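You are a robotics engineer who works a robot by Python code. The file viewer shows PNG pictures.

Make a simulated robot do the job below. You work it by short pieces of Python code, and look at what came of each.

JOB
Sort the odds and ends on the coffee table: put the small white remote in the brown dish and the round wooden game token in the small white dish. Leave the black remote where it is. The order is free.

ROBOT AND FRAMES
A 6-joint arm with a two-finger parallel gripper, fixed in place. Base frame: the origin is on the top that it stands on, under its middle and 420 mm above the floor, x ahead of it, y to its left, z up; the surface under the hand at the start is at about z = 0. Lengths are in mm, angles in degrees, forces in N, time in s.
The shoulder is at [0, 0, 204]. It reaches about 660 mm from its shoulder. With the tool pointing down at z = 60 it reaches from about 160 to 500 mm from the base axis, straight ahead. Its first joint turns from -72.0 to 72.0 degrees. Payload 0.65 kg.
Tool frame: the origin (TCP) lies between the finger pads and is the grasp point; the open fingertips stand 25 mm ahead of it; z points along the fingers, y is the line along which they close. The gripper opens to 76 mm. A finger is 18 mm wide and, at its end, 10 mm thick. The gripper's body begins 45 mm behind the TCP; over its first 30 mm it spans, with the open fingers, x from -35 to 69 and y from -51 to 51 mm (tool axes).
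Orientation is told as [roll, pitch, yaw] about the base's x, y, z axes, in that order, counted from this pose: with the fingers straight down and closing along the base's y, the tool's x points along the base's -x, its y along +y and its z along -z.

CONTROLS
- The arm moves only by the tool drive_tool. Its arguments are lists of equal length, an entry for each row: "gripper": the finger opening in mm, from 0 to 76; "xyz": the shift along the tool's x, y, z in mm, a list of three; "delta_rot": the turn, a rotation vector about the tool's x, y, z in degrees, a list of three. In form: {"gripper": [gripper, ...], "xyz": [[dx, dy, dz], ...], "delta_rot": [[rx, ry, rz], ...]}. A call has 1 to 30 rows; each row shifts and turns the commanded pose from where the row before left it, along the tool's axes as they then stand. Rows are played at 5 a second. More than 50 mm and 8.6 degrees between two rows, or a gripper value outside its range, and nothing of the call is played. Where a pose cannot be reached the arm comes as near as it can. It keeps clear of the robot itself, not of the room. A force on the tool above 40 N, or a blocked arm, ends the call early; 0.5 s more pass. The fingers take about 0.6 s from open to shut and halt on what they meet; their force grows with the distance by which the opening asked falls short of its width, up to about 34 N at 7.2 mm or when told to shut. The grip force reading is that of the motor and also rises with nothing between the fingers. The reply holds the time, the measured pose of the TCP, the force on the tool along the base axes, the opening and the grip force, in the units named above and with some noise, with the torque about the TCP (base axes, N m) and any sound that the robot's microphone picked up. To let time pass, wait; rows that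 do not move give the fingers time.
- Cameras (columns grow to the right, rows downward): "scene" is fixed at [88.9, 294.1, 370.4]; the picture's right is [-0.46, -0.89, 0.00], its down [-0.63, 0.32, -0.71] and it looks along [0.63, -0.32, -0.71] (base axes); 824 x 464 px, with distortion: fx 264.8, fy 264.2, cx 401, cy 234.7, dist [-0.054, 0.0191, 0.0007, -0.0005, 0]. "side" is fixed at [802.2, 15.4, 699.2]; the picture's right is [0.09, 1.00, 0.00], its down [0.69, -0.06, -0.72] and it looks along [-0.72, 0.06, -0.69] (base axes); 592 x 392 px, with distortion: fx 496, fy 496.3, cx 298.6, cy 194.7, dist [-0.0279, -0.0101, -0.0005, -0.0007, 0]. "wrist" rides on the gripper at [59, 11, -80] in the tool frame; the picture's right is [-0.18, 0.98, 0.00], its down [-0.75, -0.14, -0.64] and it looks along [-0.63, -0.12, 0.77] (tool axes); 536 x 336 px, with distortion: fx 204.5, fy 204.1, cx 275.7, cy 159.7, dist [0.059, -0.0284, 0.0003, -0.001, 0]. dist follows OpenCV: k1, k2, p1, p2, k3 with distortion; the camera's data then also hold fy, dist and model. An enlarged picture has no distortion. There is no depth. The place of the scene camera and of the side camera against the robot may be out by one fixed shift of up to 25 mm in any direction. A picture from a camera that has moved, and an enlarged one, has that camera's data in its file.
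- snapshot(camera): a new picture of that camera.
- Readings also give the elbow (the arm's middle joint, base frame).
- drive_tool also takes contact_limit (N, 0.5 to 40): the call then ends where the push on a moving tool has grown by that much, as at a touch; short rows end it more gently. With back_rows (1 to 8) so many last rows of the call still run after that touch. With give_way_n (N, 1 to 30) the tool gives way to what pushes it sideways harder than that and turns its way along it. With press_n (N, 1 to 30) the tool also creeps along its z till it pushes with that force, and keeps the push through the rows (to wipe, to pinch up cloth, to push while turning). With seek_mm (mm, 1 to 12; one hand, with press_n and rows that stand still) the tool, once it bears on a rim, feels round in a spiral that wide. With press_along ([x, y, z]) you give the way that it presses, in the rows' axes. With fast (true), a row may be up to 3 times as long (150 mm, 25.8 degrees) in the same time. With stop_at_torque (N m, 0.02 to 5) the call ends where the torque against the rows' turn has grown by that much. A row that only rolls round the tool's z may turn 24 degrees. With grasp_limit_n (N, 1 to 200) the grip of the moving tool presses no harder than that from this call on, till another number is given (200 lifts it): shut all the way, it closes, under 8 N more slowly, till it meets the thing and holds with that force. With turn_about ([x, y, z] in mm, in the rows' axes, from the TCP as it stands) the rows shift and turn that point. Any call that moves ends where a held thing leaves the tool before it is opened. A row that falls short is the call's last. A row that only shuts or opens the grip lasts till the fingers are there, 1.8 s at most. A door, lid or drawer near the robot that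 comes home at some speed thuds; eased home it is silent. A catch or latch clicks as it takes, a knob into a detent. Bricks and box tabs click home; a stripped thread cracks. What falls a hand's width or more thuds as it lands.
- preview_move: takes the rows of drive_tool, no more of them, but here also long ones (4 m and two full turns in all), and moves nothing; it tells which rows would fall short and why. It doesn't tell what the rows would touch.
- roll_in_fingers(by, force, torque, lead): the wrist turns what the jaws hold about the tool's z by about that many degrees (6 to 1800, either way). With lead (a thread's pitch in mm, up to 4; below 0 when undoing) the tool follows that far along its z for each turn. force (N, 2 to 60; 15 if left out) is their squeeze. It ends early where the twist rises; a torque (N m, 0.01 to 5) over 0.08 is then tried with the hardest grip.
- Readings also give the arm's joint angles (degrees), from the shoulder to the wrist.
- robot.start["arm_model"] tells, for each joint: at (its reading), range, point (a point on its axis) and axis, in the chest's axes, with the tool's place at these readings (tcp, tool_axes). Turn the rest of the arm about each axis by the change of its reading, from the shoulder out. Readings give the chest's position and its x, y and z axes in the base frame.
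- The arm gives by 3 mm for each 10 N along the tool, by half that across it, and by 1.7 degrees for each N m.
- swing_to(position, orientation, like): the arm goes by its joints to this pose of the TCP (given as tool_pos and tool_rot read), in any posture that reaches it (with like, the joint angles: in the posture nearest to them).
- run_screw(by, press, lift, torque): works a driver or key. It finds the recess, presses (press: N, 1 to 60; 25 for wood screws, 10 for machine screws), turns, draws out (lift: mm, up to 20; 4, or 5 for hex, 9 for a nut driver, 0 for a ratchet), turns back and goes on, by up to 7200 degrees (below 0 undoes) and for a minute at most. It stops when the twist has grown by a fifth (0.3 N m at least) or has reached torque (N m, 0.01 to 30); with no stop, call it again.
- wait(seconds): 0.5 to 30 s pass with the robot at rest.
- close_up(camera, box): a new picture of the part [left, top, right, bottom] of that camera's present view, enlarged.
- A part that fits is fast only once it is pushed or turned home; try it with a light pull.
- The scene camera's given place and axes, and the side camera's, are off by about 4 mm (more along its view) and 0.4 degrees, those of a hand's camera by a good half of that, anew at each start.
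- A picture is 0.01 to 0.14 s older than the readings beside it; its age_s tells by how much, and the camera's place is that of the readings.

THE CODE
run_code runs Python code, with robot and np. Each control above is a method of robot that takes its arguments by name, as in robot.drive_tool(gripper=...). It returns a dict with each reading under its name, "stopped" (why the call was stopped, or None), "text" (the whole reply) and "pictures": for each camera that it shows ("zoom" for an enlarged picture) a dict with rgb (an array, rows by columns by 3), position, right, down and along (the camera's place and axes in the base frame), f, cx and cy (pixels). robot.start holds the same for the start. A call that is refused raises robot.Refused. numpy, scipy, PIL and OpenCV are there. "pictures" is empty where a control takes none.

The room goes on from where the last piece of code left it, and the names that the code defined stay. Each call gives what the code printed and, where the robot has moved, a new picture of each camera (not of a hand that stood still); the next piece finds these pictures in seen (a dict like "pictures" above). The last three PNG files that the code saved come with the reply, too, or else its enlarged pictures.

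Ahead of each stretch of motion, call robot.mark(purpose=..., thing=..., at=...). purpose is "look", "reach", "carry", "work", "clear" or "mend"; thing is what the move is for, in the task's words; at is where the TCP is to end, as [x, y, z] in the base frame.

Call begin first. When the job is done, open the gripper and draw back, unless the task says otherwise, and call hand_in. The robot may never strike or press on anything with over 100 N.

Request:
begin()

```text
The code runs in /workdir/runs/start0.
clock: 0.0
tool_pos: [260.6, 162.0, 245.4]
tool_rot: [-0.1, 0.0, 0.0]
wrist_force: [-0.3, 0.2, 0.6]
moment: [-0.05, 0.0, -0.03]
width: 75.8
grasp_force: 0.1
joint angles: [-32.0, 1.9, 0.0, 87.7, 0.0, 90.0, 32.0]
elbow: [5.1, 1.9, 405.2]
chest position: [-0.1, 0.2, 204.1]
chest axes: [[1.0, -0.0004, 0.0], [0.0004, 1.0, 0.0], [0.0, 0.0, 1.0]]
at 0 s; pictures: scene, wrist, side
```

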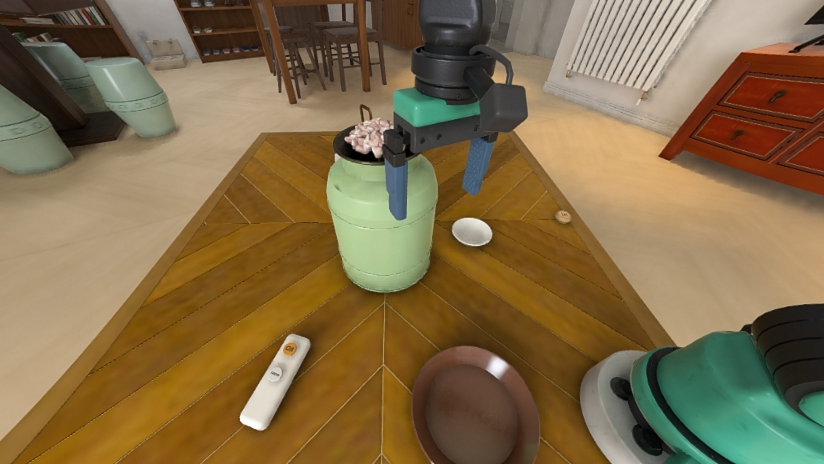

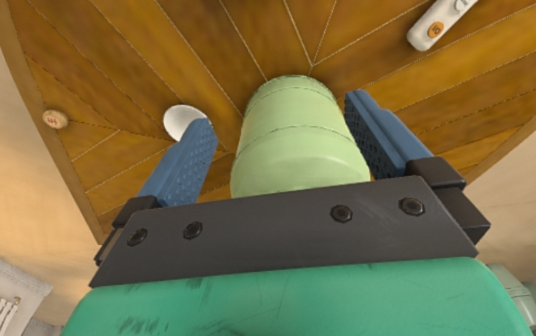

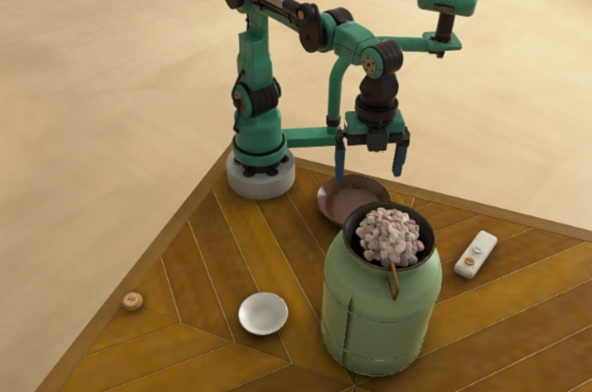

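```python
import numpy as np, cv2
from PIL import Image
s=robot.start
for k,v in s.items():
    if k not in('pictures',): print(k, v)
for c,p in s['pictures'].items():
    print(c,{k:(v if k!='rgb' else v.shape) for k,v in p.items()})
    Image.fromarray(p['rgb']).save(f'start_{c}.jpg')
a=robot.close_up(camera='scene',box=[200,310,360,450])
b=robot.close_up(camera='scene',box=[430,180,600,270])
c=robot.close_up(camera='side',box=[100,270,300,370])
for n,r in (('a',a),('b',b),('c',c)):
    print({k:(v if k!='rgb' else v.shape) for k,v in r['pictures']['zoom'].items()})
```

```text
stopped None
text clock: 0.0
tool_pos: [260.6, 162.0, 245.4]
tool_rot: [-0.1, 0.0, 0.0]
wrist_force: [-0.3, 0.2, 0.6]
moment: [-0.05, 0.0, -0.03]
width: 75.8
grasp_force: 0.1
joint angles: [-32.0, 1.9, 0.0, 87.7, 0.0, 90.0, 32.0]
elbow: [5.1, 1.9, 405.2]
chest position: [-0.1, 0.2, 204.1]
chest axes: [[1.0, -0.0004, 0.0], [0.0004, 1.0, 0.0], [0.0, 0.0, 1.0]]
clock 0.0
tool_pos [260.6, 162.0, 245.4]
tool_rot [-0.1, 0.0, 0.0]
wrist_force [-0.3, 0.2, 0.6]
moment [-0.05, 0.0, -0.03]
width 75.8
grasp_force 0.1
joint angles [-32.0, 1.9, 0.0, 87.7, 0.0, 90.0, 32.0]
elbow [5.1, 1.9, 405.2]
chest position [-0.1, 0.2, 204.1]
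chest axes [[1.0, -0.0004, 0.0], [0.0004, 1.0, 0.0], [0.0, 0.0, 1.0]]
arm_model {'at': [-32.02, 1.89, 0.0, 87.7, 0.01, 89.99, 32.04], 'range': [[-69.0, 69.0], [-52.0, 84.0], [0.0, 0.0], [28.0, 167.0], [-164.0, 164.0], [-115.0, 115.0], [-172.0, 172.0]], 'point': [[0.0, 0.0, -104.0], [0.0, 0.0, 0.0], [1.7, 1.0, 60.0], [5.6, 3.5, 199.9], [175.0, 109.5, 207.9], [259.8, 162.5, 207.9], [259.8, 162.5, 148.9]], 'axis': [[0.0, 0.0, -1.0], [0.0, 0.0, 0.0], [0.0, 0.0, 0.0], [0.0, 0.0, 0.0], [0.8478, 0.5303, 0.0], [-0.5303, 0.8478, 0.0001], [0.0, 0.0001, -1.0]], 'slides': [False, False, False, False, False, False, False], 'tcp': [259.8, 162.5, 41.9], 'tool_axes': [[-1.0, 0.0003, 0.0], [0.0003, 1.0, 0.0001], [0.0, 0.0001, -1.0]]}
scene {'position': array([ 88.9, 294.1, 370.4]), 'right': array([-0.459 , -0.8884,  0.    ]), 'down': array([-0.6287,  0.3248, -0.7065]), 'along': array([ 0.6277, -0.3243, -0.7077]), 'f': 264.8, 'cx': 401.0, 'cy': 234.7, 'fy': 264.2, 'dist': array([-0.054 ,  0.0191,  0.0007, -0.0005,  0.    ]), 'model': 'radial', 'age_s': 0.047, 'rgb': (464, 824, 3)}
wrist {'position': array([200.3, 174.4, 325.6]), 'right': array([ 1.849e-01,  9.828e-01, -5.000e-04]), 'down': array([ 0.7523, -0.1412,  0.6434]), 'along': array([ 0.6323, -0.1193, -0.7655]), 'f': 204.5, 'cx': 275.7, 'cy': 159.7, 'fy': 204.1, 'dist': array([ 0.059 , -0.0284,  0.0003, -0.001 ,  0.    ]), 'model': 'radial', 'age_s': 0.05, 'rgb': (336, 536, 3)}
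side {'position': array([802.2,  15.4, 699.2]), 'right': array([0.087 , 0.9962, 0.    ]), 'down': array([ 0.6863, -0.0599, -0.7248]), 'along': array([-0.7221,  0.0631, -0.689 ]), 'f': 496.0, 'cx': 298.6, 'cy': 194.7, 'fy': 496.3, 'dist': array([-0.0279, -0.0101, -0.0005, -0.0007,  0.    ]), 'model': 'radial', 'age_s': 0.044, 'rgb': (392, 592, 3)}
{'position': array([ 88.9, 294.1, 370.4]), 'right': array([-0.459 , -0.8884,  0.    ]), 'down': array([-0.6287,  0.3248, -0.7065]), 'along': array([ 0.6277, -0.3243, -0.7077]), 'f': 823.9, 'cx': 800.0, 'cy': -236.0, 'age_s': 0.047, 'rgb': (460, 824, 3)}
{'position': array([ 88.9, 294.1, 370.4]), 'right': array([-0.459 , -0.8884,  0.    ]), 'down': array([-0.6287,  0.3248, -0.7065]), 'along': array([ 0.6277, -0.3243, -0.7077]), 'f': 1242.0, 'cx': -136.4, 'cy': 277.5, 'age_s': 0.047, 'rgb': (460, 824, 3)}
{'position': array([802.2,  15.4, 699.2]), 'right': array([0.087 , 0.9962, 0.    ]), 'down': array([ 0.6863, -0.0599, -0.7248]), 'along': array([-0.7221,  0.0631, -0.689 ]), 'f': 1456.0, 'cx': 587.8, 'cy': -173.8, 'age_s': 0.044, 'rgb': (393, 592, 3)}
at 0 s; pictures: 002_zoom.png, 003_zoom.png, 004_zoom.png
```

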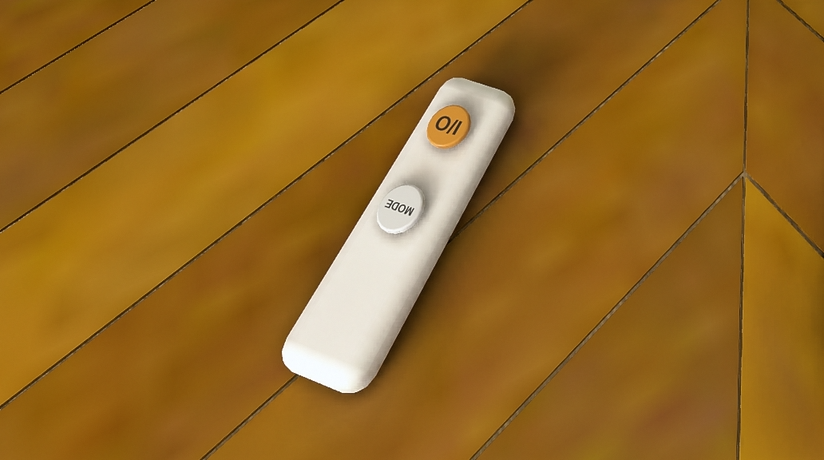

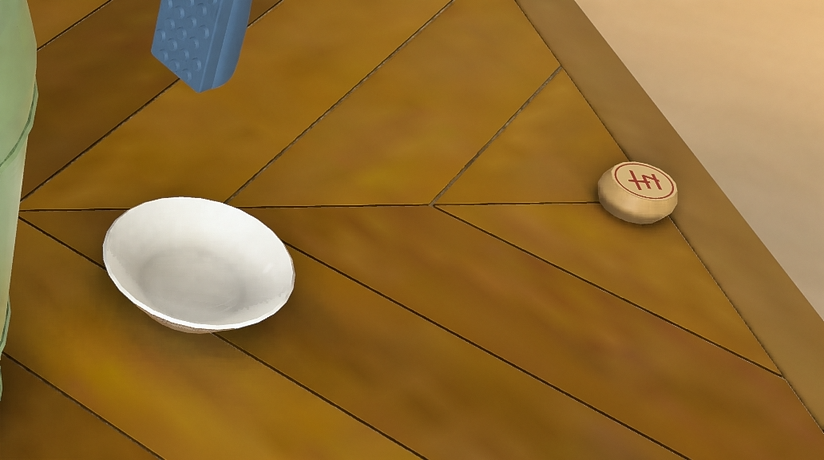

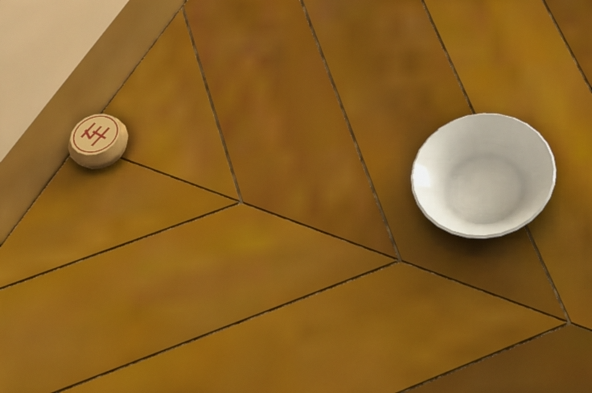

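```python
Z={}
def cu(name,cam,box):
    r=robot.close_up(camera=cam,box=box); Z[name]=r['pictures']['zoom']; return Z[name]
Z['sc_rem']=a['pictures']['zoom'];Z['sc_tok']=b['pictures']['zoom'];Z['si_tok']=c['pictures']['zoom']
cu('si_rem','side',[420,215,540,295])
cu('si_dish','side',[290,130,440,230])
cu('sc_dish','scene',[380,330,600,463])
```

```text
at 0 s; pictures: 005_zoom.png, 006_zoom.png, 007_zoom.png
```

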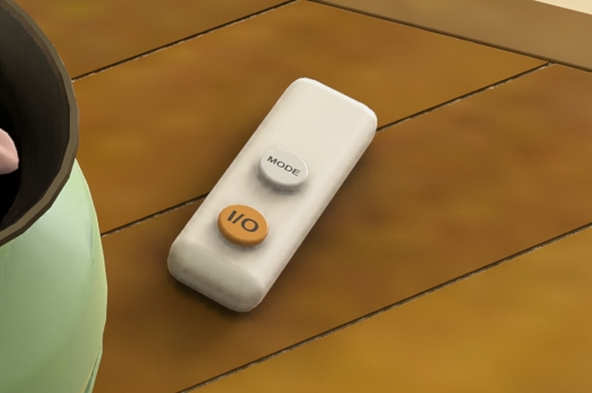

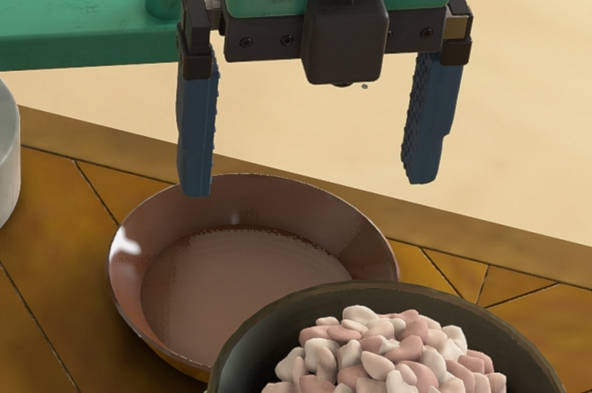

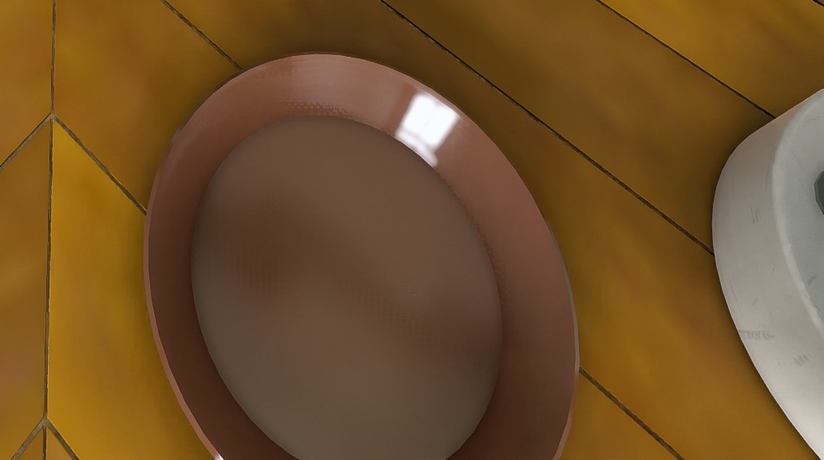

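```python
cu('w_rem','wrist',[380,0,510,80])
cu('w_tok','wrist',[20,70,220,195])
cu('sc_jar','scene',[270,90,600,300])
```

```text
at 0 s; pictures: 008_zoom.png, 009_zoom.png, 010_zoom.png
```

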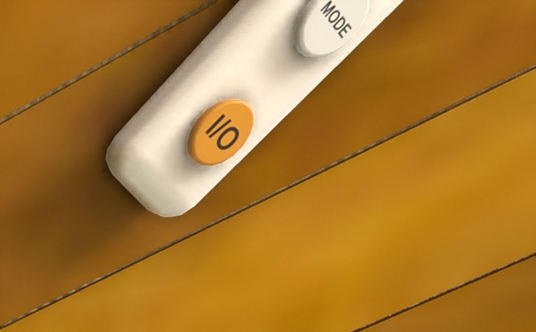

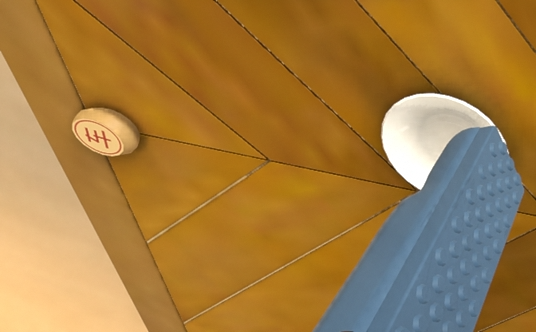

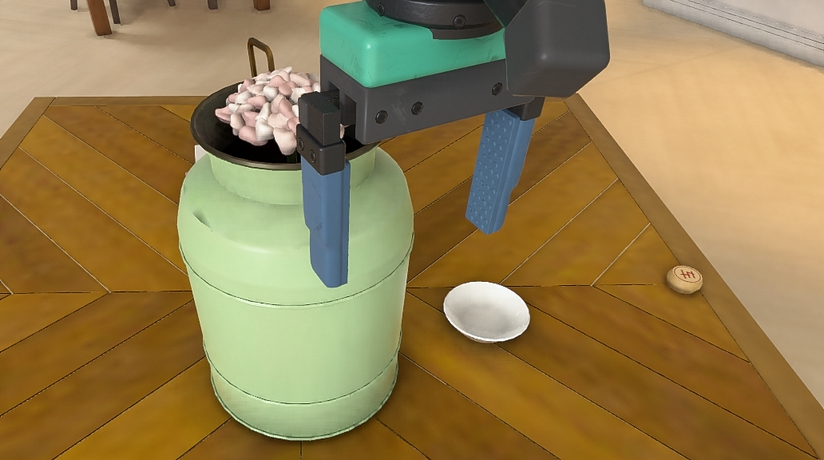

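```python
def ray(p,u,v):
    if 'dist' in p and p.get('dist') is not None:
        K=np.array([[p['f'],0,p['cx']],[0,p.get('fy',p['f']),p['cy']],[0,0,1]])
        x,y=cv2.undistortPointsIter(np.array([[[u,v]]],float),K,np.array(p['dist']),None,None,(3,100,1e-9))[0,0]
    else:
        x=(u-p['cx'])/p['f'];y=(v-p['cy'])/p['f']
    d=np.array(p['right'])*x+np.array(p['down'])*y+np.array(p['along'])
    return np.array(p['position'],float),d/np.linalg.norm(d)
def onz(p,u,v,z=0):
    o,d=ray(p,u,v);return o+d*(z-o[2])/d[2]
def tri(*obs):
    A=np.zeros((3,3));B=np.zeros(3);R=[ray(*o) for o in obs]
    for o,d in R:
        M=np.eye(3)-np.outer(d,d);A+=M;B+=M@o
    X=np.linalg.solve(A,B)
    return X,[float(np.linalg.norm(np.cross(X-o,d))) for o,d in R]
def proj(p,X):
    X=np.array(X,float)-p['position']
    x=X@p['right'];y=X@p['down'];z=X@p['along'];x=x/z;y=y/z
    if p.get('dist') is not None:
        k1,k2,p1,p2,k3=p['dist'];r=x*x+y*y;k=1+k1*r+k2*r*r+k3*r**3
        x,y=x*k+2*p1*x*y+p2*(r+2*x*x),y*k+p1*(r+2*y*y)+2*p2*x*y
    return np.stack([p['f']*x+p['cx'],p.get('fy',p['f'])*y+p['cy']],-1)
np.set_printoptions(precision=1,suppress=True)
P=robot.start['pictures']
def show(n,*obs):
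    print(n)
    for o in obs: print('   z0',onz(*o))
    import itertools
    for a_,b_ in itertools.combinations(range(len(obs)),2): print('  ',a_,b_,*tri(obs[a_],obs[b_]))
show('IO',(Z['sc_rem'],448,125),(Z['si_rem'],243,222),(Z['w_rem'],222,132))
show('MODE',(Z['sc_rem'],400,208),(Z['si_rem'],284,166),(Z['w_rem'],336,19))
show('tok',(Z['sc_tok'],644,180),(Z['si_tok'],96,133),(Z['w_tok'],97,137))
show('table junction',(Z['sc_tok'],433,205),(Z['si_tok'],241,202),(Z['w_tok'],268,160))
show('rem bottom end',(Z['sc_rem'],323,360),(Z['si_rem'],340,94))
show('fingertip left(+y)',(Z['sc_jar'],333,283),(Z['si_dish'],421,181))
show('fingertip right(-y)',(Z['sc_jar'],485,229),(Z['si_dish'],196,193))
```

```text
IO
   z0 [288.6 366.    0. ]
   z0 [267.8 371.6   0. ]
   z0 [286.3 375.3   0. ]
   0 1 [280.  363.2  16. ] [0.2572485212199665, 0.25724852121984326]
   0 2 [280.4 363.4  17.6] [1.3738575458106865, 1.3738575458105886]
   1 2 [281.4 363.2  18.3] [0.7688720439929652, 0.7688720439929771]
MODE
   z0 [263.  390.1   0. ]
   z0 [242.9 396.2   0. ]
   z0 [260.3 401.3  -0. ]
   0 1 [255.8 386.6  16. ] [0.7103810373559576, 0.7103810373559742]
   0 2 [255.2 385.9  20.1] [1.6884805279420463, 1.6884805279421087]
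   1 2 [257.  387.3  18.3] [0.9923958316584655, 0.9923958316585839]
tok
   z0 [ 309.6 -221.6    0. ]
   z0 [ 298.1 -222.2    0. ]
   z0 [ 310.5 -243.2    0. ]
   0 1 [ 305.4 -217.5    6.2] [3.1249790911774555, 3.1249790911775164]
   0 2 [ 310.6 -232.5    0.1] [6.755081496041647, 6.755081496041641]
   1 2 [ 306.3 -219.4   15.4] [3.004782894834694, 3.0047828948347366]
table junction
   z0 [ 341.2 -123.     0. ]
   z0 [ 350.7 -136.    -0. ]
   z0 [ 347.9 -142.     0. ]
   0 1 [ 346.9 -136.    -8.9] [2.315952202446679, 2.3159522024465713]
   0 2 [ 367.1 -173.8  -39.2] [5.235977876505336, 5.235977876505296]
   1 2 [ 348.6 -138.3    0.3] [2.8946529275623805, 2.8946529275624457]
rem bottom end
   z0 [222.2 423.3   0. ]
   z0 [209.3 430.6   0. ]
   0 1 [218.9 421.7  11. ] [2.148211810457691, 2.1482118104576275]
fingertip left(+y)
   z0 [462.2 104.2   0. ]
   z0 [ 30.5 293.6   0. ]
   0 1 [256.1 210.7 205. ] [1.4543471568596043, 1.454347156859591]
fingertip right(-y)
   z0 [465.2 -87.1   0. ]
   z0 [ 29.5 170.2   0. ]
   0 1 [256.5 124.6 205.5] [0.1807977596105504, 0.18079775961047984]
at 0 s; pictures: none, as the robot has not moved
```

```python
cu('sc_mid','scene',[300,270,480,400])
cu('w_mid','wrist',[230,10,390,110])
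cu('si_jar','side',[290,180,470,390])
```

```text
at 0 s; pictures: 011_zoom.png, 012_zoom.png, 013_zoom.png
```

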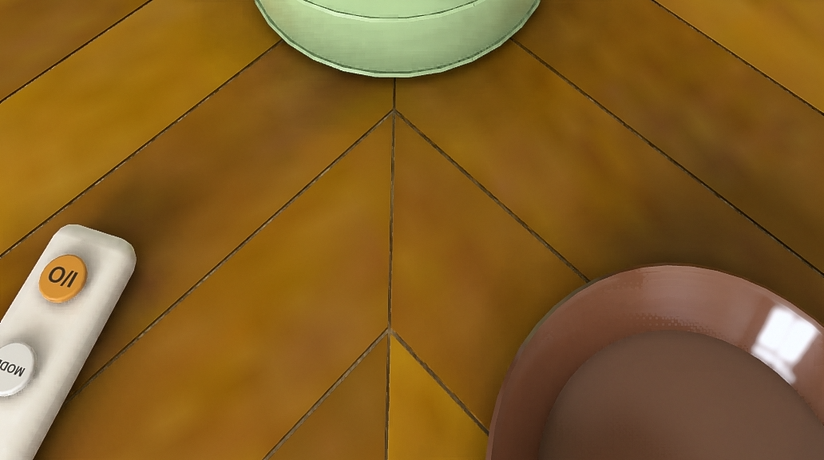

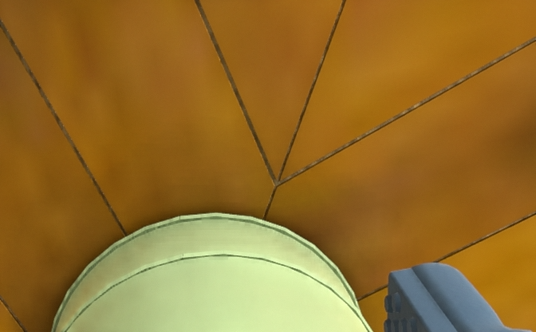

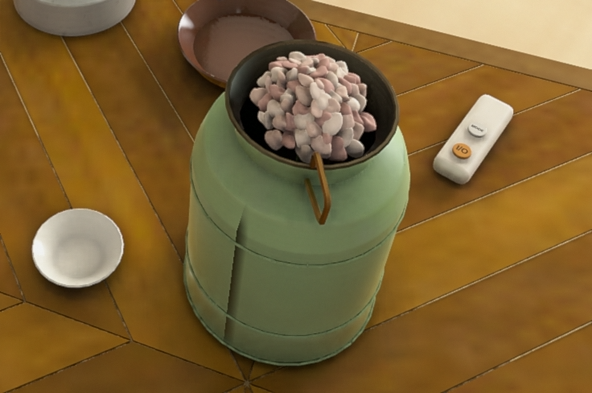

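```python
cu('si_post','side',[210,0,510,200])
cu('sc_fing','scene',[370,130,510,230])
cu('si_fing','side',[325,125,420,190])
```

```text
at 0 s; pictures: 014_zoom.png, 015_zoom.png, 016_zoom.png
```

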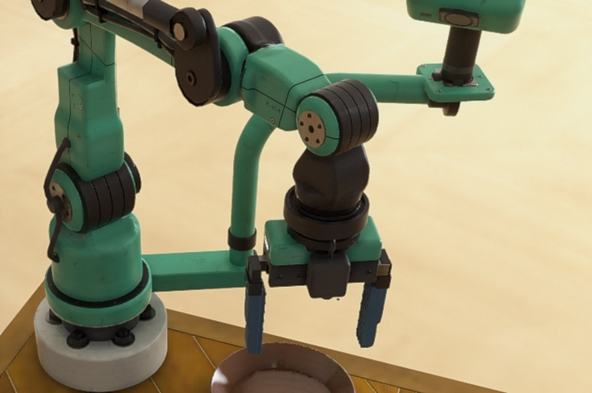

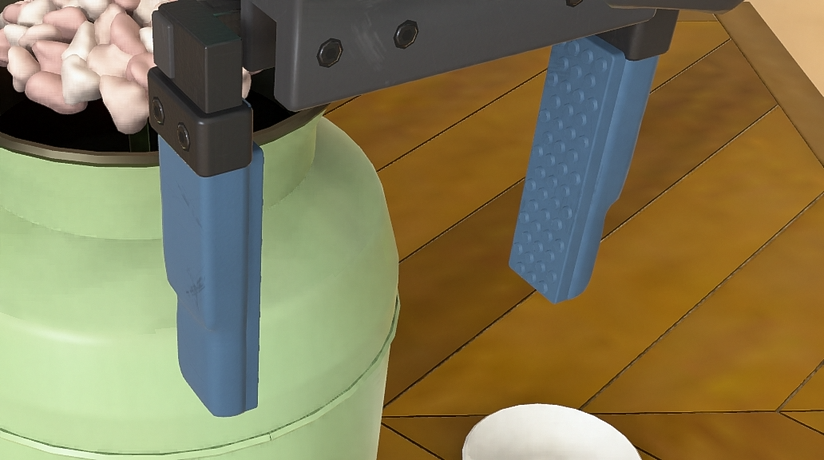

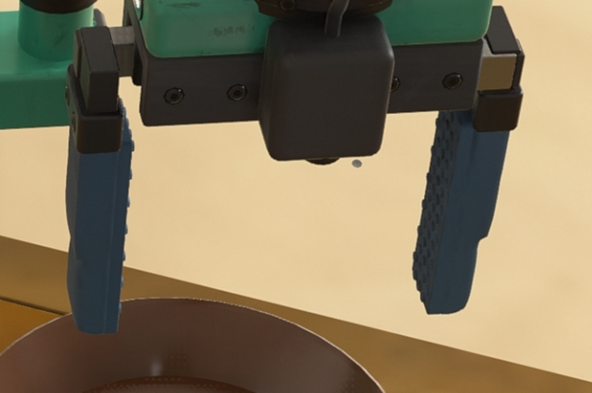

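```python
from scipy.optimize import least_squares
from scipy.spatial.transform import Rotation as Rot
camof=lambda n:{'sc':0,'si':1,'w':2}[n.split('_')[0]]
feats={
 'IO':([('sc_rem',448,125),('si_rem',243,222),('w_rem',222,132)],None),
 'MODE':([('sc_rem',400,208),('si_rem',284,166),('w_rem',336,19)],None),
 'tok':([('sc_tok',644,180),('si_tok',96,133),('w_tok',97,137)],None),
 'j1':([('sc_tok',433,205),('si_tok',241,202),('w_tok',268,160)],0),
 'j2':([('sc_mid',395,111),('w_mid',277,184)],0),
 'j3':([('sc_tok',561,66),('w_tok',147,242)],0),
 'j4':([('sc_tok',781,375),('si_tok',184,5)],0),
 'j5':([('sc_tok',17,211),('si_tok',568,322)],0),
}
for k in ('j2','j3','j4','j5'):
    show(k,*[(Z[n],u,v) for n,u,v in feats[k][0]])
# fingertip corners (known)
print(proj(Z['sc_fing'],[260.6-9,162-38,220.4]),proj(Z['sc_fing'],[260.6+9,162-38,220.4]),proj(Z['sc_fing'],[260.6-9,162+38,220.4]))
print(proj(Z['si_fing'],[260.6+9,162-38,220.4]),proj(Z['si_fing'],[260.6+9,162+38,220.4]),proj(Z['si_fing'],[260.6-9,162+38,220.4]))
```

```text
j2
   z0 [295.2 216.2  -0. ]
   z0 [300.4 211.1   0. ]
   0 1 [305.5 212.8 -17.7] [0.4757911685170757, 0.4757911685169851]
j3
   z0 [ 389.7 -259.8    0. ]
   z0 [ 397.3 -284.1    0. ]
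   0 1 [ 408.6 -302.1  -20.6] [6.634923010101022, 6.634923010100973]
j4
   z0 [ 205.  -169.4    0. ]
   z0 [ 207.3 -182.8    0. ]
   0 1 [ 205.8 -181.7   -6. ] [3.519446971313987, 3.519446971314014]
j5
   z0 [423.2  44.5   0. ]
   z0 [436.4  37.2   0. ]
   0 1 [431.7  37.8  -9.4] [0.3529274710578458, 0.3529274710577994]
[578.6 247.6] [528.5 208.1] [277.1 346.8]
[105.7 317.3] [415.9 299.2] [399.6 251.4]
at 0 s; pictures: none, as the robot has not moved
```

```python
known=[('sc_fing',556,302,[251.6,124,220.4]),('sc_fing',510,265,[269.6,124,220.4]),('sc_fing',257,407,[251.6,200,220.4]),
('si_fing',118,332,[269.6,124,220.4]),('si_fing',428,314,[269.6,200,220.4])]
def corr(p,ci,par):
    q=dict(p); sh=par[:3] if ci<2 else 0
    t=par[3+6*ci:6+6*ci]; R=Rot.from_rotvec(np.radians(par[6+6*ci:9+6*ci])).as_matrix()
    q['position']=np.array(p['position'])+sh+t
    for k in('right','down','along'): q[k]=R@np.array(p[k])
    return q
names=list(feats)
X0=np.array([tri(*[(Z[n],u,v) for n,u,v in feats[k][0]])[0] for k in names])
def res(x):
    par=x[:21];X=x[21:].reshape(-1,3);r=[]
    r+=list(par[:3]/15)
    for ci in range(3):
        k=1 if ci<2 else .6
        r+=list(par[3+6*ci:6+6*ci]/(3*k))+list(par[6+6*ci:9+6*ci]/(.3*k))
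    for k,Xi in zip(names,X):
        for n,u,v in feats[k][0]:
            p=corr(Z[n],camof(n),par); r+=list((proj(p,Xi)-[u,v])/p['f']/0.0012)
        if feats[k][1] is not None: r.append(Xi[2]/.3)
    for n,u,v,Xi in known:
        p=corr(Z[n],camof(n),par); d=np.linalg.norm(Xi-p['position']); r+=list((proj(p,Xi)-[u,v])/p['f']*d/1.5)
    return np.array(r)
sol=least_squares(res,np.r_[np.zeros(21),X0.ravel()])
PAR=sol.x[:21]
np.set_printoptions(precision=2,suppress=True)
print(PAR[:3],PAR[3:].reshape(3,6),sol.cost)
for k,Xi in zip(names,sol.x[21:].reshape(-1,3)):print(k,Xi)
C=lambda n:corr(Z[n],camof(n),PAR)
for c_ in('scene','side','wrist'): Z[{'scene':'sc','side':'si','wrist':'w'}[c_]+'_full']=P[c_]
def circ(obs,x0,z=None):
    def f(x):
        zz=x[2] if z is None else z
        return [np.linalg.norm(onz(C(n),u,v,zz)[:2]-x[:2])-x[3] for n,pts in obs for u,v in pts]
    s=least_squares(f,x0);return s.x,np.array(f(s.x))
print('brown rim',*circ([('sc_dish',[(320,52),(144,260),(579,360),(520,180),(200,105),(170,385),(420,82),(566,450)]),('si_dish',[(240,173),(108,265),(398,270),(340,198),(150,198),(150,338)])],[110,170,30,80]))
print('brown floor',*circ([('sc_dish',[(315,116),(192,265),(502,340),(460,200),(225,155),(230,410),(470,445)]),('si_dish',[(240,229),(141,295),(320,250),(175,243)])],[110,170,5,60]))
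print('white rim',*circ([('sc_tok',[(180,197),(103,252),(295,275),(210,330),(260,222),(135,302),(125,213)]),('si_tok',[(490,113),(412,178),(556,170),(475,238),(437,131),(535,215)])],[320,0,30,40]))
print('white floor',*circ([('sc_tok',[(185,248),(140,278),(240,290)]),('si_tok',[(487,154),(448,190),(524,186),(483,222)])],[320,0,5,20]))
print('jar rim',*circ([('sc_jar',[(191,125),(215,93),(270,169),(220,157),(295,169)]),('si_jar',[(300,39),(225,92),(399,115),(315,171),(255,148),(370,66)])],[390,130,250,60]))
print('jar base',*circ([('sc_jar',[(300,441),(215,400),(390,400),(350,430),(250,432)]),('si_jar',[(280,366),(200,322),(350,338),(240,357)])],[390,130,0,80],z=3))
print('handle',tri((C('sc_jar'),251,40),(C('si_jar'),322,220)))
print('flower',tri((C('sc_jar'),280,105),(C('si_jar'),310,105)))
```

```text
[ 0.64 -3.89 12.68] [[-0.91  1.23  1.3  -0.02  0.01 -0.04]
 [ 0.93 -1.39 -0.8   0.14 -0.33  0.08]
 [ 2.12 -0.7  -0.11  0.06 -0.1   0.04]] 8.258640681244001
IO [282.9  361.06  23.  ]
MODE [258.5  384.82  23.14]
tok [ 308.46 -224.35   14.56]
j1 [ 350.61 -142.13   -0.04]
j2 [302.93 210.59   0.01]
j3 [ 400.24 -283.99    0.  ]
j4 [ 208.38 -189.51    0.12]
j5 [435.95  32.42  -0.05]
brown rim [111.85 182.4   23.99  73.85] [ 1.04  0.16  0.83 -0.47 -0.16  0.45  0.43  1.44 -0.54 -0.39 -0.45 -0.44
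 -0.82 -1.08]
brown floor [111.93 181.97  -1.04  57.44] [ 0.45 -1.89  0.21  1.25  0.64  1.28  0.75 -1.03 -1.99  0.17  0.16]
white rim [356.4   -6.3   19.64  39.5 ] [ 0.52  0.54 -0.24  0.63 -0.51 -0.17  0.28  0.14  0.19 -0.27  0.24 -0.18
 -1.15]
white floor [357.06  -5.71   6.16  21.25] [-0.15  0.34 -0.65  0.65  0.24 -0.61  0.19]
jar rim [389.66 164.6  230.55  60.63] [ 0.25  1.91  0.89  0.38  0.37  1.11 -0.26 -0.91 -0.07 -0.9  -2.78]
jar base [389.12 165.5    0.81  82.7 ] [-1.19  3.03  0.48 -1.99  1.73  0.07  0.24 -4.13  1.77]
handle (array([493.95, 148.36, 240.75]), [1.6306650562091252, 1.6306650562091378])
flower (array([398.09, 165.03, 234.83]), [3.921815511195533, 3.9218155111954998])
at 0 s; pictures: none, as the robot has not moved
```

```python
def ortho(p,cx,cy,z,half=80,sc=3,grid=10):
    n=int(2*half*sc); ii,jj=np.mgrid[0:n,0:n]
    X=np.stack([cx+half-ii/sc,cy+half-jj/sc,np.full((n,n),float(z))],-1)
    uv=proj(p,X).astype(np.float32)
    im=cv2.remap(p['rgb'],uv[...,0],uv[...,1],cv2.INTER_LINEAR).copy()
    ov=im.copy()
    for g in np.arange(-half,half+1,grid):
        k=int(round((g+half)*sc)); col=(255,0,0) if g==0 else (0,255,255)
        cv2.line(ov,(k,0),(k,n),col,1);cv2.line(ov,(0,k),(n,k),col,1)
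    return cv2.addWeighted(im,.7,ov,.3,0)
Image.fromarray(np.hstack([ortho(C(n),255,390,15,70,4) for n in('sc_rem','si_rem')])).save('o1.png')
Image.fromarray(np.hstack([ortho(C(n),308,-224,8,30,6) for n in('sc_tok','si_tok','w_tok')])).save('o2.png')
p=C('si_post')
print('cam proj',proj(p,C('sc_full')['position']))
for nm,u,v in(('bar root',145,270),('post foot',240,262),('post bend',262,122),('bar2',380,87),('plate',455,80)):
    print(nm,[onz(p,u,v,z).round() for z in(60,90,250,300,330)])
```

```text
cam proj [451.89  33.13]
bar root [array([-52.,  53.,  60.]), array([-13.,  51.,  90.]), array([198.,  40., 250.]), array([263.,  37., 300.]), array([303.,  35., 330.])]
post foot [array([-58., 160.,  60.]), array([-19., 153.,  90.]), array([193., 116., 250.]), array([259., 105., 300.]), array([299.,  98., 330.])]
post bend [array([-368.,  232.,   60.]), array([-314.,  222.,   90.]), array([-26., 167., 250.]), array([ 64., 150., 300.]), array([118., 140., 330.])]
bar2 [array([-454.,  415.,   60.]), array([-396.,  397.,   90.]), array([-87., 297., 250.]), array([ 10., 266., 300.]), array([ 67., 247., 330.])]
plate [array([-467.,  529.,   60.]), array([-408.,  505.,   90.]), array([-96., 378., 250.]), array([  2., 338., 300.]), array([ 60., 314., 330.])]
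at 0 s; pictures: o1.png, o2.png
```

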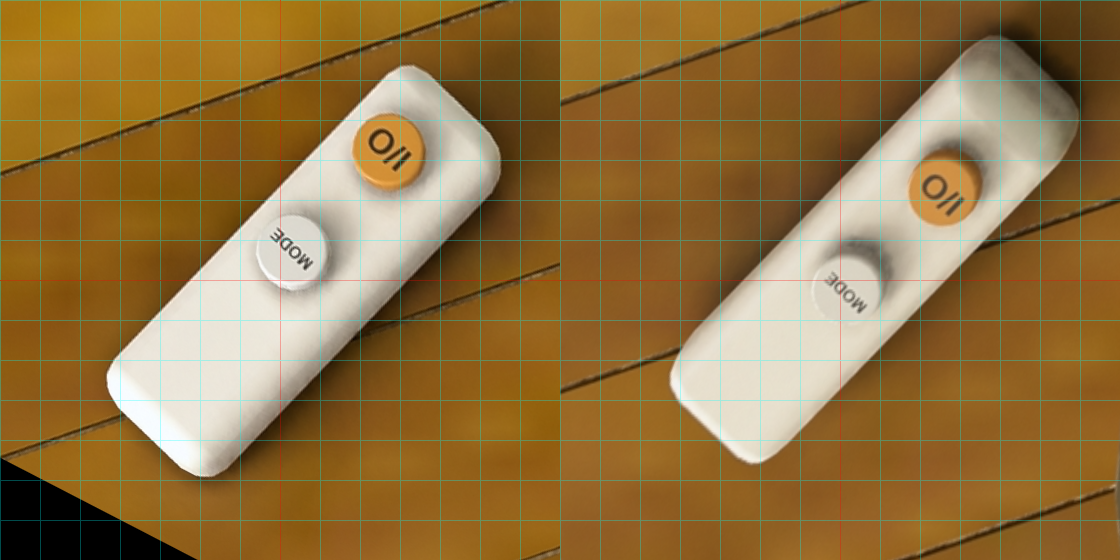

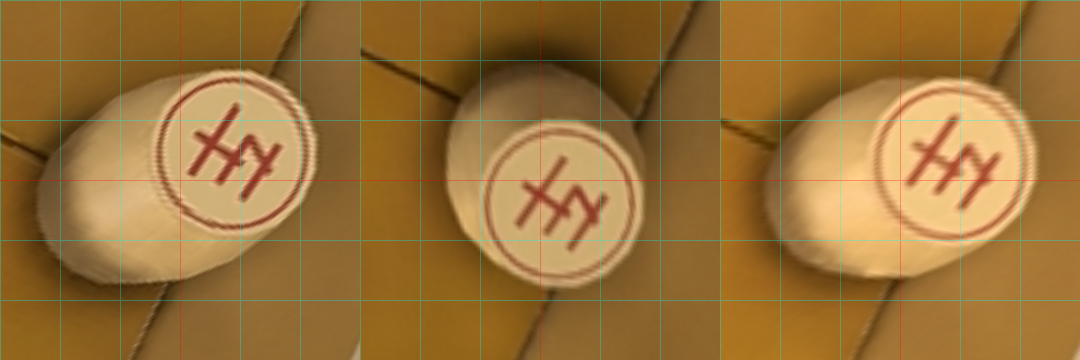

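```python
from scipy.interpolate import CubicSpline, PchipInterpolator
R0=np.diag([-1.,1,-1])
def Rof(rpy): return Rot.from_euler('xyz',rpy,degrees=True).as_matrix()@R0
last=robot.start
def bez(Pn,t):
    Pn=[np.array(p,float)[None]*np.ones((len(t),1)) for p in Pn]
    while len(Pn)>1: Pn=[a*(1-t[:,None])+b*t[:,None] for a,b in zip(Pn[:-1],Pn[1:])]
    return Pn[0]
def plan(ctrl,rpy,g0,g1,n,rot_span=(0,1),g_span=(0,1),start=None):
    st=start or last
    p0=np.array(st['tool_pos'],float);Ra=Rof(st['tool_rot']);Rb=Rof(rpy)
    t=np.linspace(0,1,600);B=bez([p0]+list(ctrl),t)
    L=np.r_[0,np.cumsum(np.linalg.norm(np.diff(B,axis=0),axis=1))]
    u=np.arange(n+1)/n; s=(1-np.cos(np.pi*u))/2
    pts=np.stack([np.interp(s*L[-1],L,B[:,i]) for i in range(3)],1)
    sm=lambda sp:(1-np.cos(np.pi*np.clip((u-sp[0])/(sp[1]-sp[0]),0,1)))/2
    rv=Rot.from_matrix(Ra.T@Rb).as_rotvec()
    Rs=[Ra@Rot.from_rotvec(rv*k).as_matrix() for k in sm(rot_span)]
    g=g0+(g1-g0)*sm(g_span)
    rows=dict(gripper=[float(round(x,1)) for x in g[1:]],
      xyz=[(Rs[i].T@(pts[i+1]-pts[i])).round(3).tolist() for i in range(n)],
      delta_rot=[np.degrees(Rot.from_matrix(Rs[i].T@Rs[i+1]).as_rotvec()).round(3).tolist() for i in range(n)])
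    return rows,pts,Rs
# generous hand model in tool frame
HP=[[x,y,z] for x in(-9,9) for y in(-51,51) for z in(25,0,-25,-45)]+[[x,y,z] for x in(-35,0,69) for y in(-55,0,55) for z in(-45,-75,-100)]+[[x,y,z] for x in(-60,90) for y in(-25,25) for z in(-60,-120)]+[[45*np.cos(a),45*np.sin(a),z] for a in np.arange(0,6.3,.5) for z in(-130,-170,-200)]
HP=np.array(HP,float)
def jar_clear(pts,Rs):
    out=[]
    for p,R in zip(pts,Rs):
        W=p+HP@R.T; r=np.hypot(W[:,0]-389,W[:,1]-165)
        d=np.minimum(np.hypot(np.maximum(r-88,0),np.maximum(W[:,2]-200,0)),np.hypot(np.maximum(r-63,0),np.maximum(W[:,2]-275,0)))
        out.append(d.min())
    return np.array(out).round()
rows,pts,Rs=plan([[245,270,245],[258,385,200],[258,385,85]],[0,0,-44.5],76,60,12,rot_span=(0.1,.9),g_span=(.3,.8))
print(pts,jar_clear(pts,Rs),rows)
print(robot.preview_move(**rows)['text'])
cu('sc_wd','scene',[440,210,505,255]);cu('si_wd','side',[228,286,300,342]);cu('sc_tk','scene',[545,203,582,230]);
```

```text
[[260.6  162.   245.4 ]
 [259.87 167.2  245.35]
 [257.98 182.45 244.79]
 [255.67 206.71 242.63]
 [253.78 238.09 237.32]
 [252.94 273.76 227.14]
 [253.33 309.95 210.57]
 [254.66 341.99 187.06]
 [256.22 365.41 158.42]
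 [257.34 378.51 129.45]
 [257.86 383.7  105.57]
 [257.99 384.92  90.25]
 [258.   385.    85.  ]] [ 32.  32.  31.  31.  34.  48.  71.  84.  89.  98. 103. 104. 104.] {'gripper': [76.0, 76.0, 76.0, 75.8, 73.9, 70.5, 66.3, 62.6, 60.4, 60.0, 60.0, 60.0], 'xyz': [[0.728, 5.196, 0.045], [1.889, 15.256, 0.532], [2.632, 24.232, 2.117], [3.936, 31.194, 5.261], [6.235, 35.152, 10.132], [9.049, 35.06, 16.525], [10.911, 30.179, 23.481], [10.14, 21.18, 28.628], [6.753, 11.297, 28.961], [3.0, 4.275, 23.876], [0.745, 0.968, 15.328], [0.05, 0.064, 5.246]], 'delta_rot': [[0.0, 0.0, 0.0], [-0.002, 0.001, 0.758], [-0.006, 0.003, 2.992], [-0.011, 0.004, 4.955], [-0.014, 0.006, 6.393], [-0.015, 0.006, 7.152], [-0.015, 0.006, 7.152], [-0.014, 0.006, 6.393], [-0.011, 0.004, 4.955], [-0.006, 0.003, 2.992], [-0.002, 0.001, 0.758], [0.0, 0.0, 0.0]]}
every row is in reach
at 0 s; pictures: scene, wrist, side, 018_zoom.png, 019_zoom.png, 020_zoom.png
```

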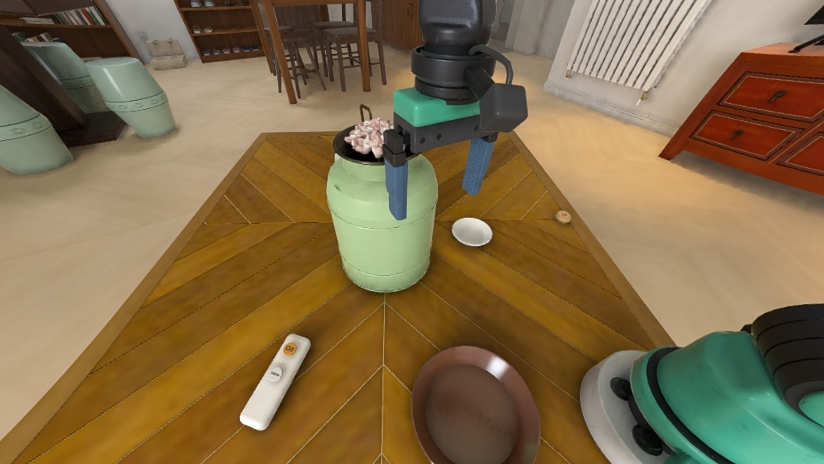

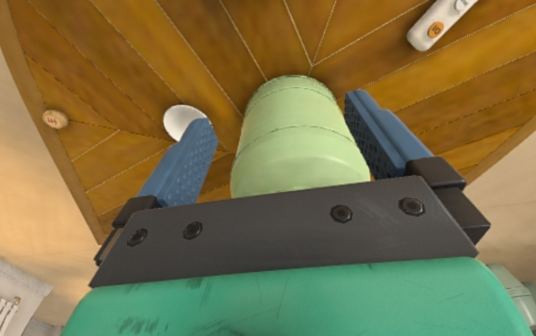

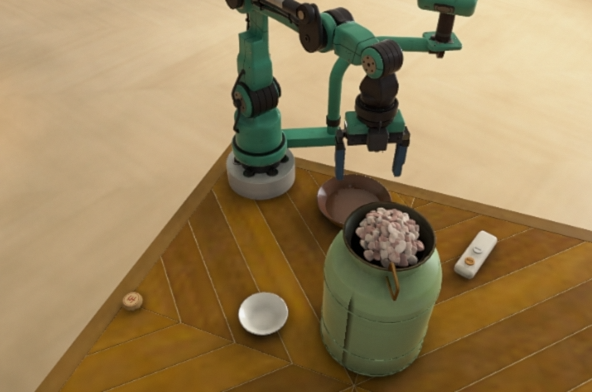

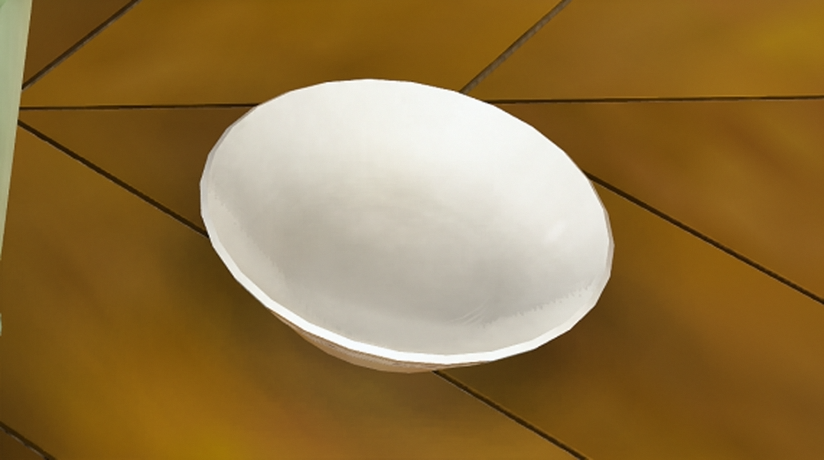

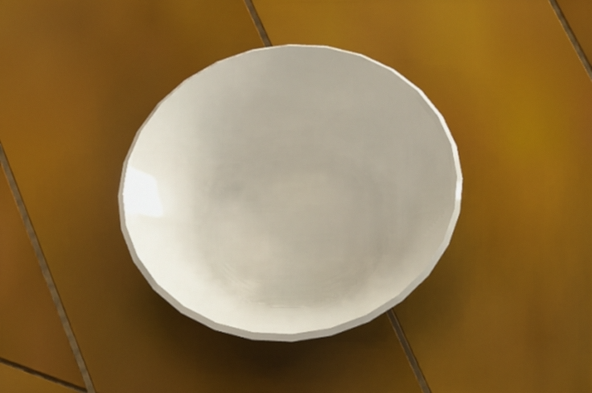

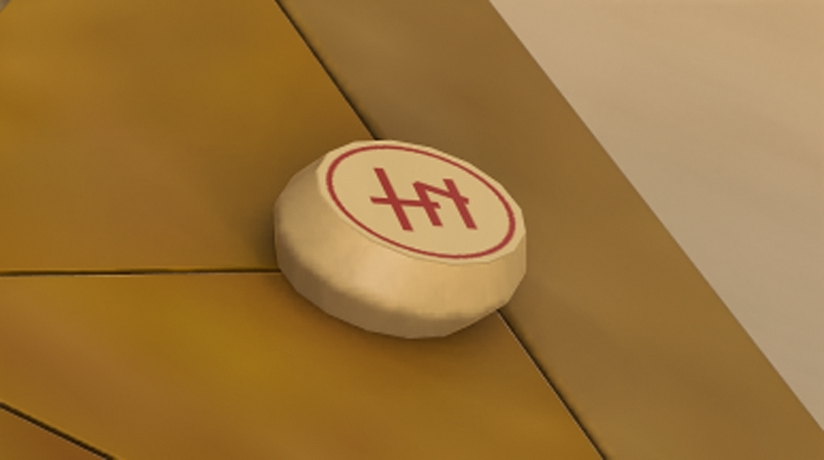

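```python
robot.mark(purpose='reach',thing='small white remote',at=[258,385,28])
last=robot.drive_tool(**rows); print(last['text'])
```

```text
clock: 2.8
tool_pos: [256.3, 386.0, 86.3]
tool_rot: [0.1, -0.1, -44.4]
wrist_force: [0.0, 0.4, 0.0]
moment: [0.0, 0.02, -0.01]
width: 60.0
grasp_force: 0.0
joint angles: [-56.3, 59.3, 0.0, 105.7, -0.1, 90.0, 100.7]
elbow: [94.3, 142.7, 303.3]
joints allow a turn about the tool's z of: [70.0, -270.0]
chest position: [-0.1, 0.2, 204.1]
chest axes: [[1.0, 0.0, 0.0], [0.0, 1.0, 0.0], [0.0, 0.0, 1.0]]
at 3 s; pictures: scene, wrist, side
```

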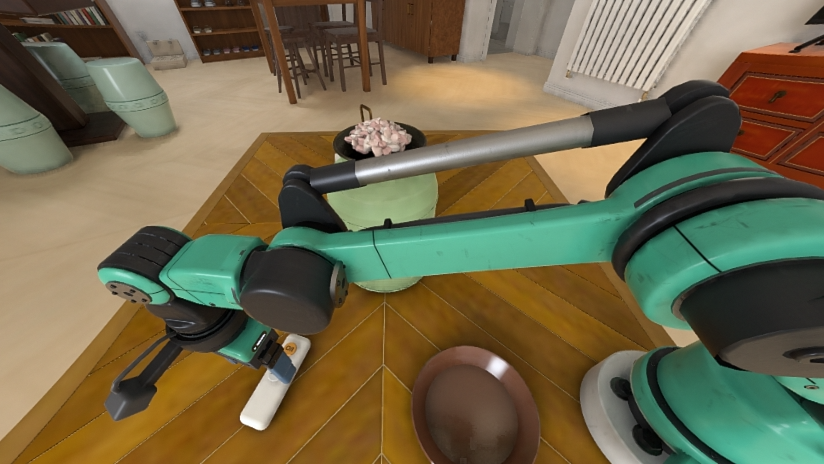

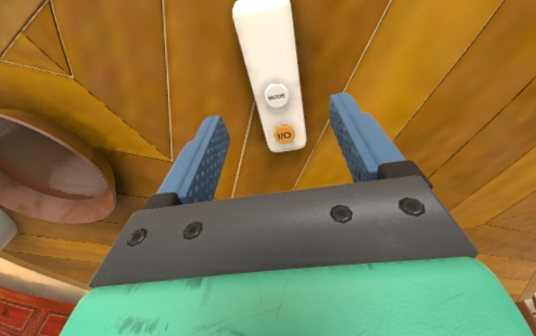

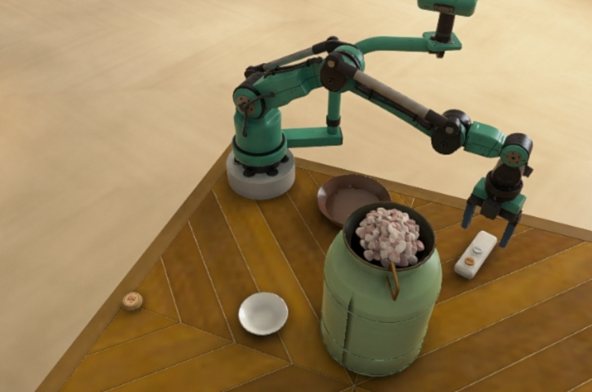

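```python
W1=seen['wrist']
w=cu('w_rem2','wrist',[170,0,400,160])
Image.fromarray(w['rgb']).save('a.png')
Image.fromarray(ortho(w,258,385,15,70,4)).save('b.png')
Image.fromarray(cu('si_h','side',[420,120,580,290])['rgb']).save('c.png')
print(proj(w,[282.9,361.06,23]),proj(w,[258.5,384.82,23.1]))
R=Rof(last['tool_rot']);p0=np.array(last['tool_pos'])
for y in(-30,30): print([proj(w,p0+R@[x,y,25]) for x in(-9,9)])
```

```text
[263.34 283.49] [246.84 201.97]
[array([147.91, 295.85]), array([125.57, 241.58])]
[array([355.17, 263.35]), array([353.05, 202.06])]
at 3 s; pictures: a.png, b.png, c.png
```

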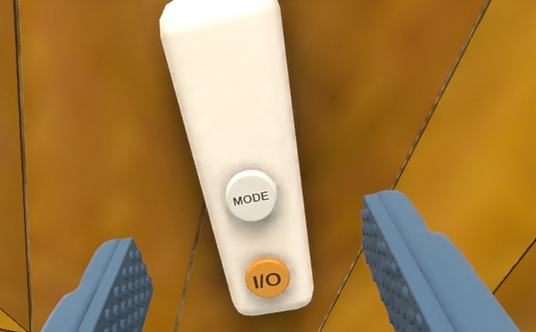

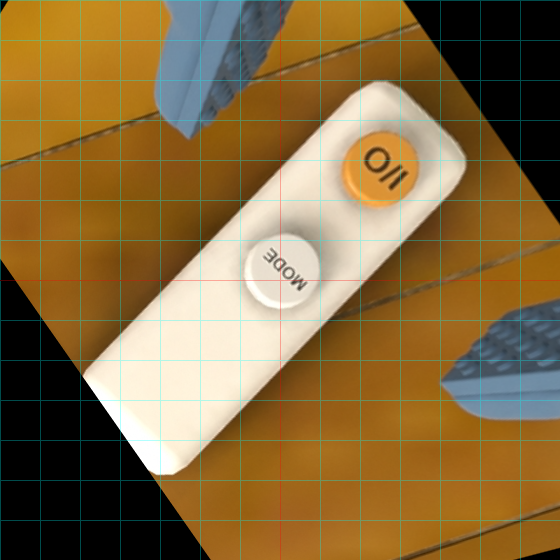

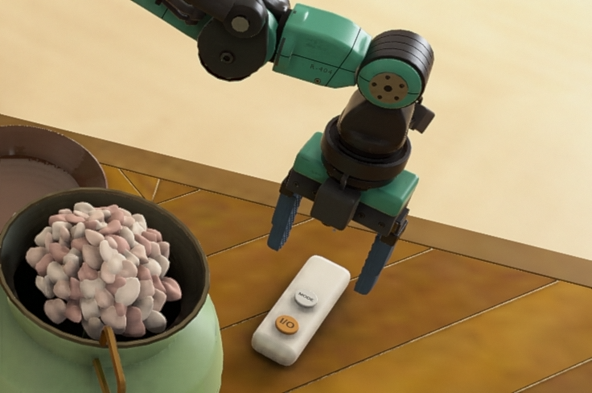

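```python
rows,pts,Rs=plan([[258.3,385,60],[258.3,385,28.5]],[0,0,-44.3],60,60,5)
last=robot.drive_tool(**rows); print(last['text'])
if last['stopped'] is None and abs(last['wrist_force'][2])<3:
    last=robot.drive_tool(gripper=[0],xyz=[[0,0,0]],delta_rot=[[0,0,0]],grasp_limit_n=15); print(last['text'])
```

```text
clock: 4.0
tool_pos: [260.0, 384.3, 27.4]
tool_rot: [0.1, 0.0, -44.4]
wrist_force: [-0.7, -0.6, -0.3]
moment: [0.02, -0.03, -0.02]
width: 60.0
grasp_force: 0.0
joint angles: [-56.0, 67.1, 0.0, 116.4, 0.0, 90.0, 100.4]
elbow: [103.1, 154.1, 283.3]
joints allow a turn about the tool's z of: [70.0, -270.0]
chest position: [-0.1, 0.2, 204.1]
chest axes: [[1.0, 0.0, 0.0], [0.0, 1.0, 0.0], [0.0, 0.0, 1.0]]
clock: 6.0
tool_pos: [259.5, 384.6, 27.3]
tool_rot: [0.1, 0.0, -44.4]
wrist_force: [0.4, -0.2, 0.4]
mean force: [0.06, 0.13, -0.01]
moment: [-0.01, -0.01, -0.01]
width: 35.4
grasp_force: 13.4
joint angles: [-56.1, 67.1, 0.0, 116.4, 0.0, 90.0, 100.5]
elbow: [103.1, 154.1, 283.3]
joints allow a turn about the tool's z of: [70.0, -270.0]
chest position: [-0.1, 0.2, 204.1]
chest axes: [[1.0, 0.0, 0.0], [0.0, 1.0, 0.0], [0.0, 0.0, 1.0]]
at 6 s; pictures: scene, wrist, side
```

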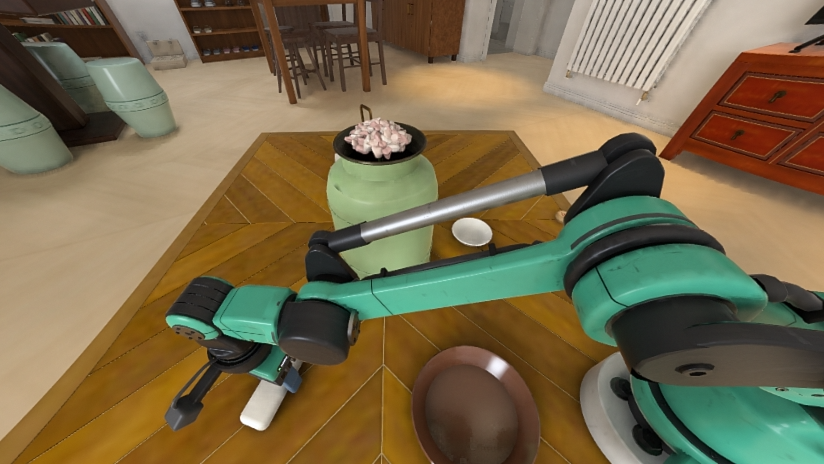

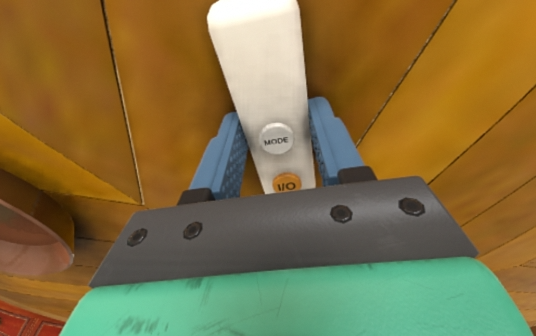

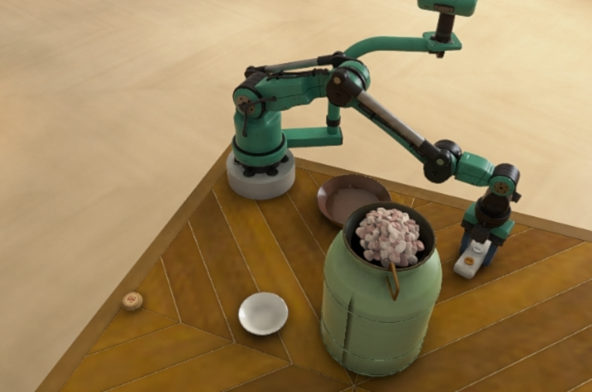

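```python
cmd=dict(tool_pos=[259.4,384.5,27.6],tool_rot=[0.1,0,-44.4])
tgt=[112.6,181.6,62]
rows,pts,Rs=plan([[259.4,384.5,110],[112.6,181.6,135],tgt],[0,0,-44.4],0,0,13,start=cmd)
print(pts); pv=robot.preview_move(**rows)['text'];print(pv)
if 'every row' in pv:
    robot.mark(purpose='carry',thing='small white remote',at=[112.6,181.6,31])
    last=robot.drive_tool(**rows); print(last['text'])
    cmd=dict(tool_pos=tgt,tool_rot=[0,0,-44.4])
```

```text
[[259.4  384.5   27.6 ]
 [259.26 384.31  31.98]
 [257.26 381.54  44.37]
 [250.24 371.84  61.08]
 [237.39 354.08  77.12]
 [220.13 330.22  90.09]
 [200.14 302.59  99.24]
 [179.02 273.4  104.25]
 [158.32 244.8  104.86]
 [139.61 218.93 100.76]
 [124.62 198.21  91.64]
 [115.51 185.62  78.29]
 [112.78 181.85  66.37]
 [112.6  181.6   62.  ]]
every row is in reach
clock: 8.9
tool_pos: [111.3, 182.7, 64.4]
tool_rot: [0.1, 0.0, -44.4]
wrist_force: [1.1, 1.1, -0.3]
moment: [-0.05, -0.03, -0.01]
width: 35.4
grasp_force: 14.0
joint angles: [-58.4, 3.8, 0.0, 150.0, 0.0, 90.0, 102.7]
elbow: [8.1, 11.2, 400.9]
joints allow a turn about the tool's z of: [70.0, -270.0]
chest position: [-0.1, 0.2, 204.1]
chest axes: [[1.0, 0.0, 0.0], [0.0, 1.0, 0.0], [0.0, 0.0, 1.0]]
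at 9 s; pictures: scene, wrist, side
```

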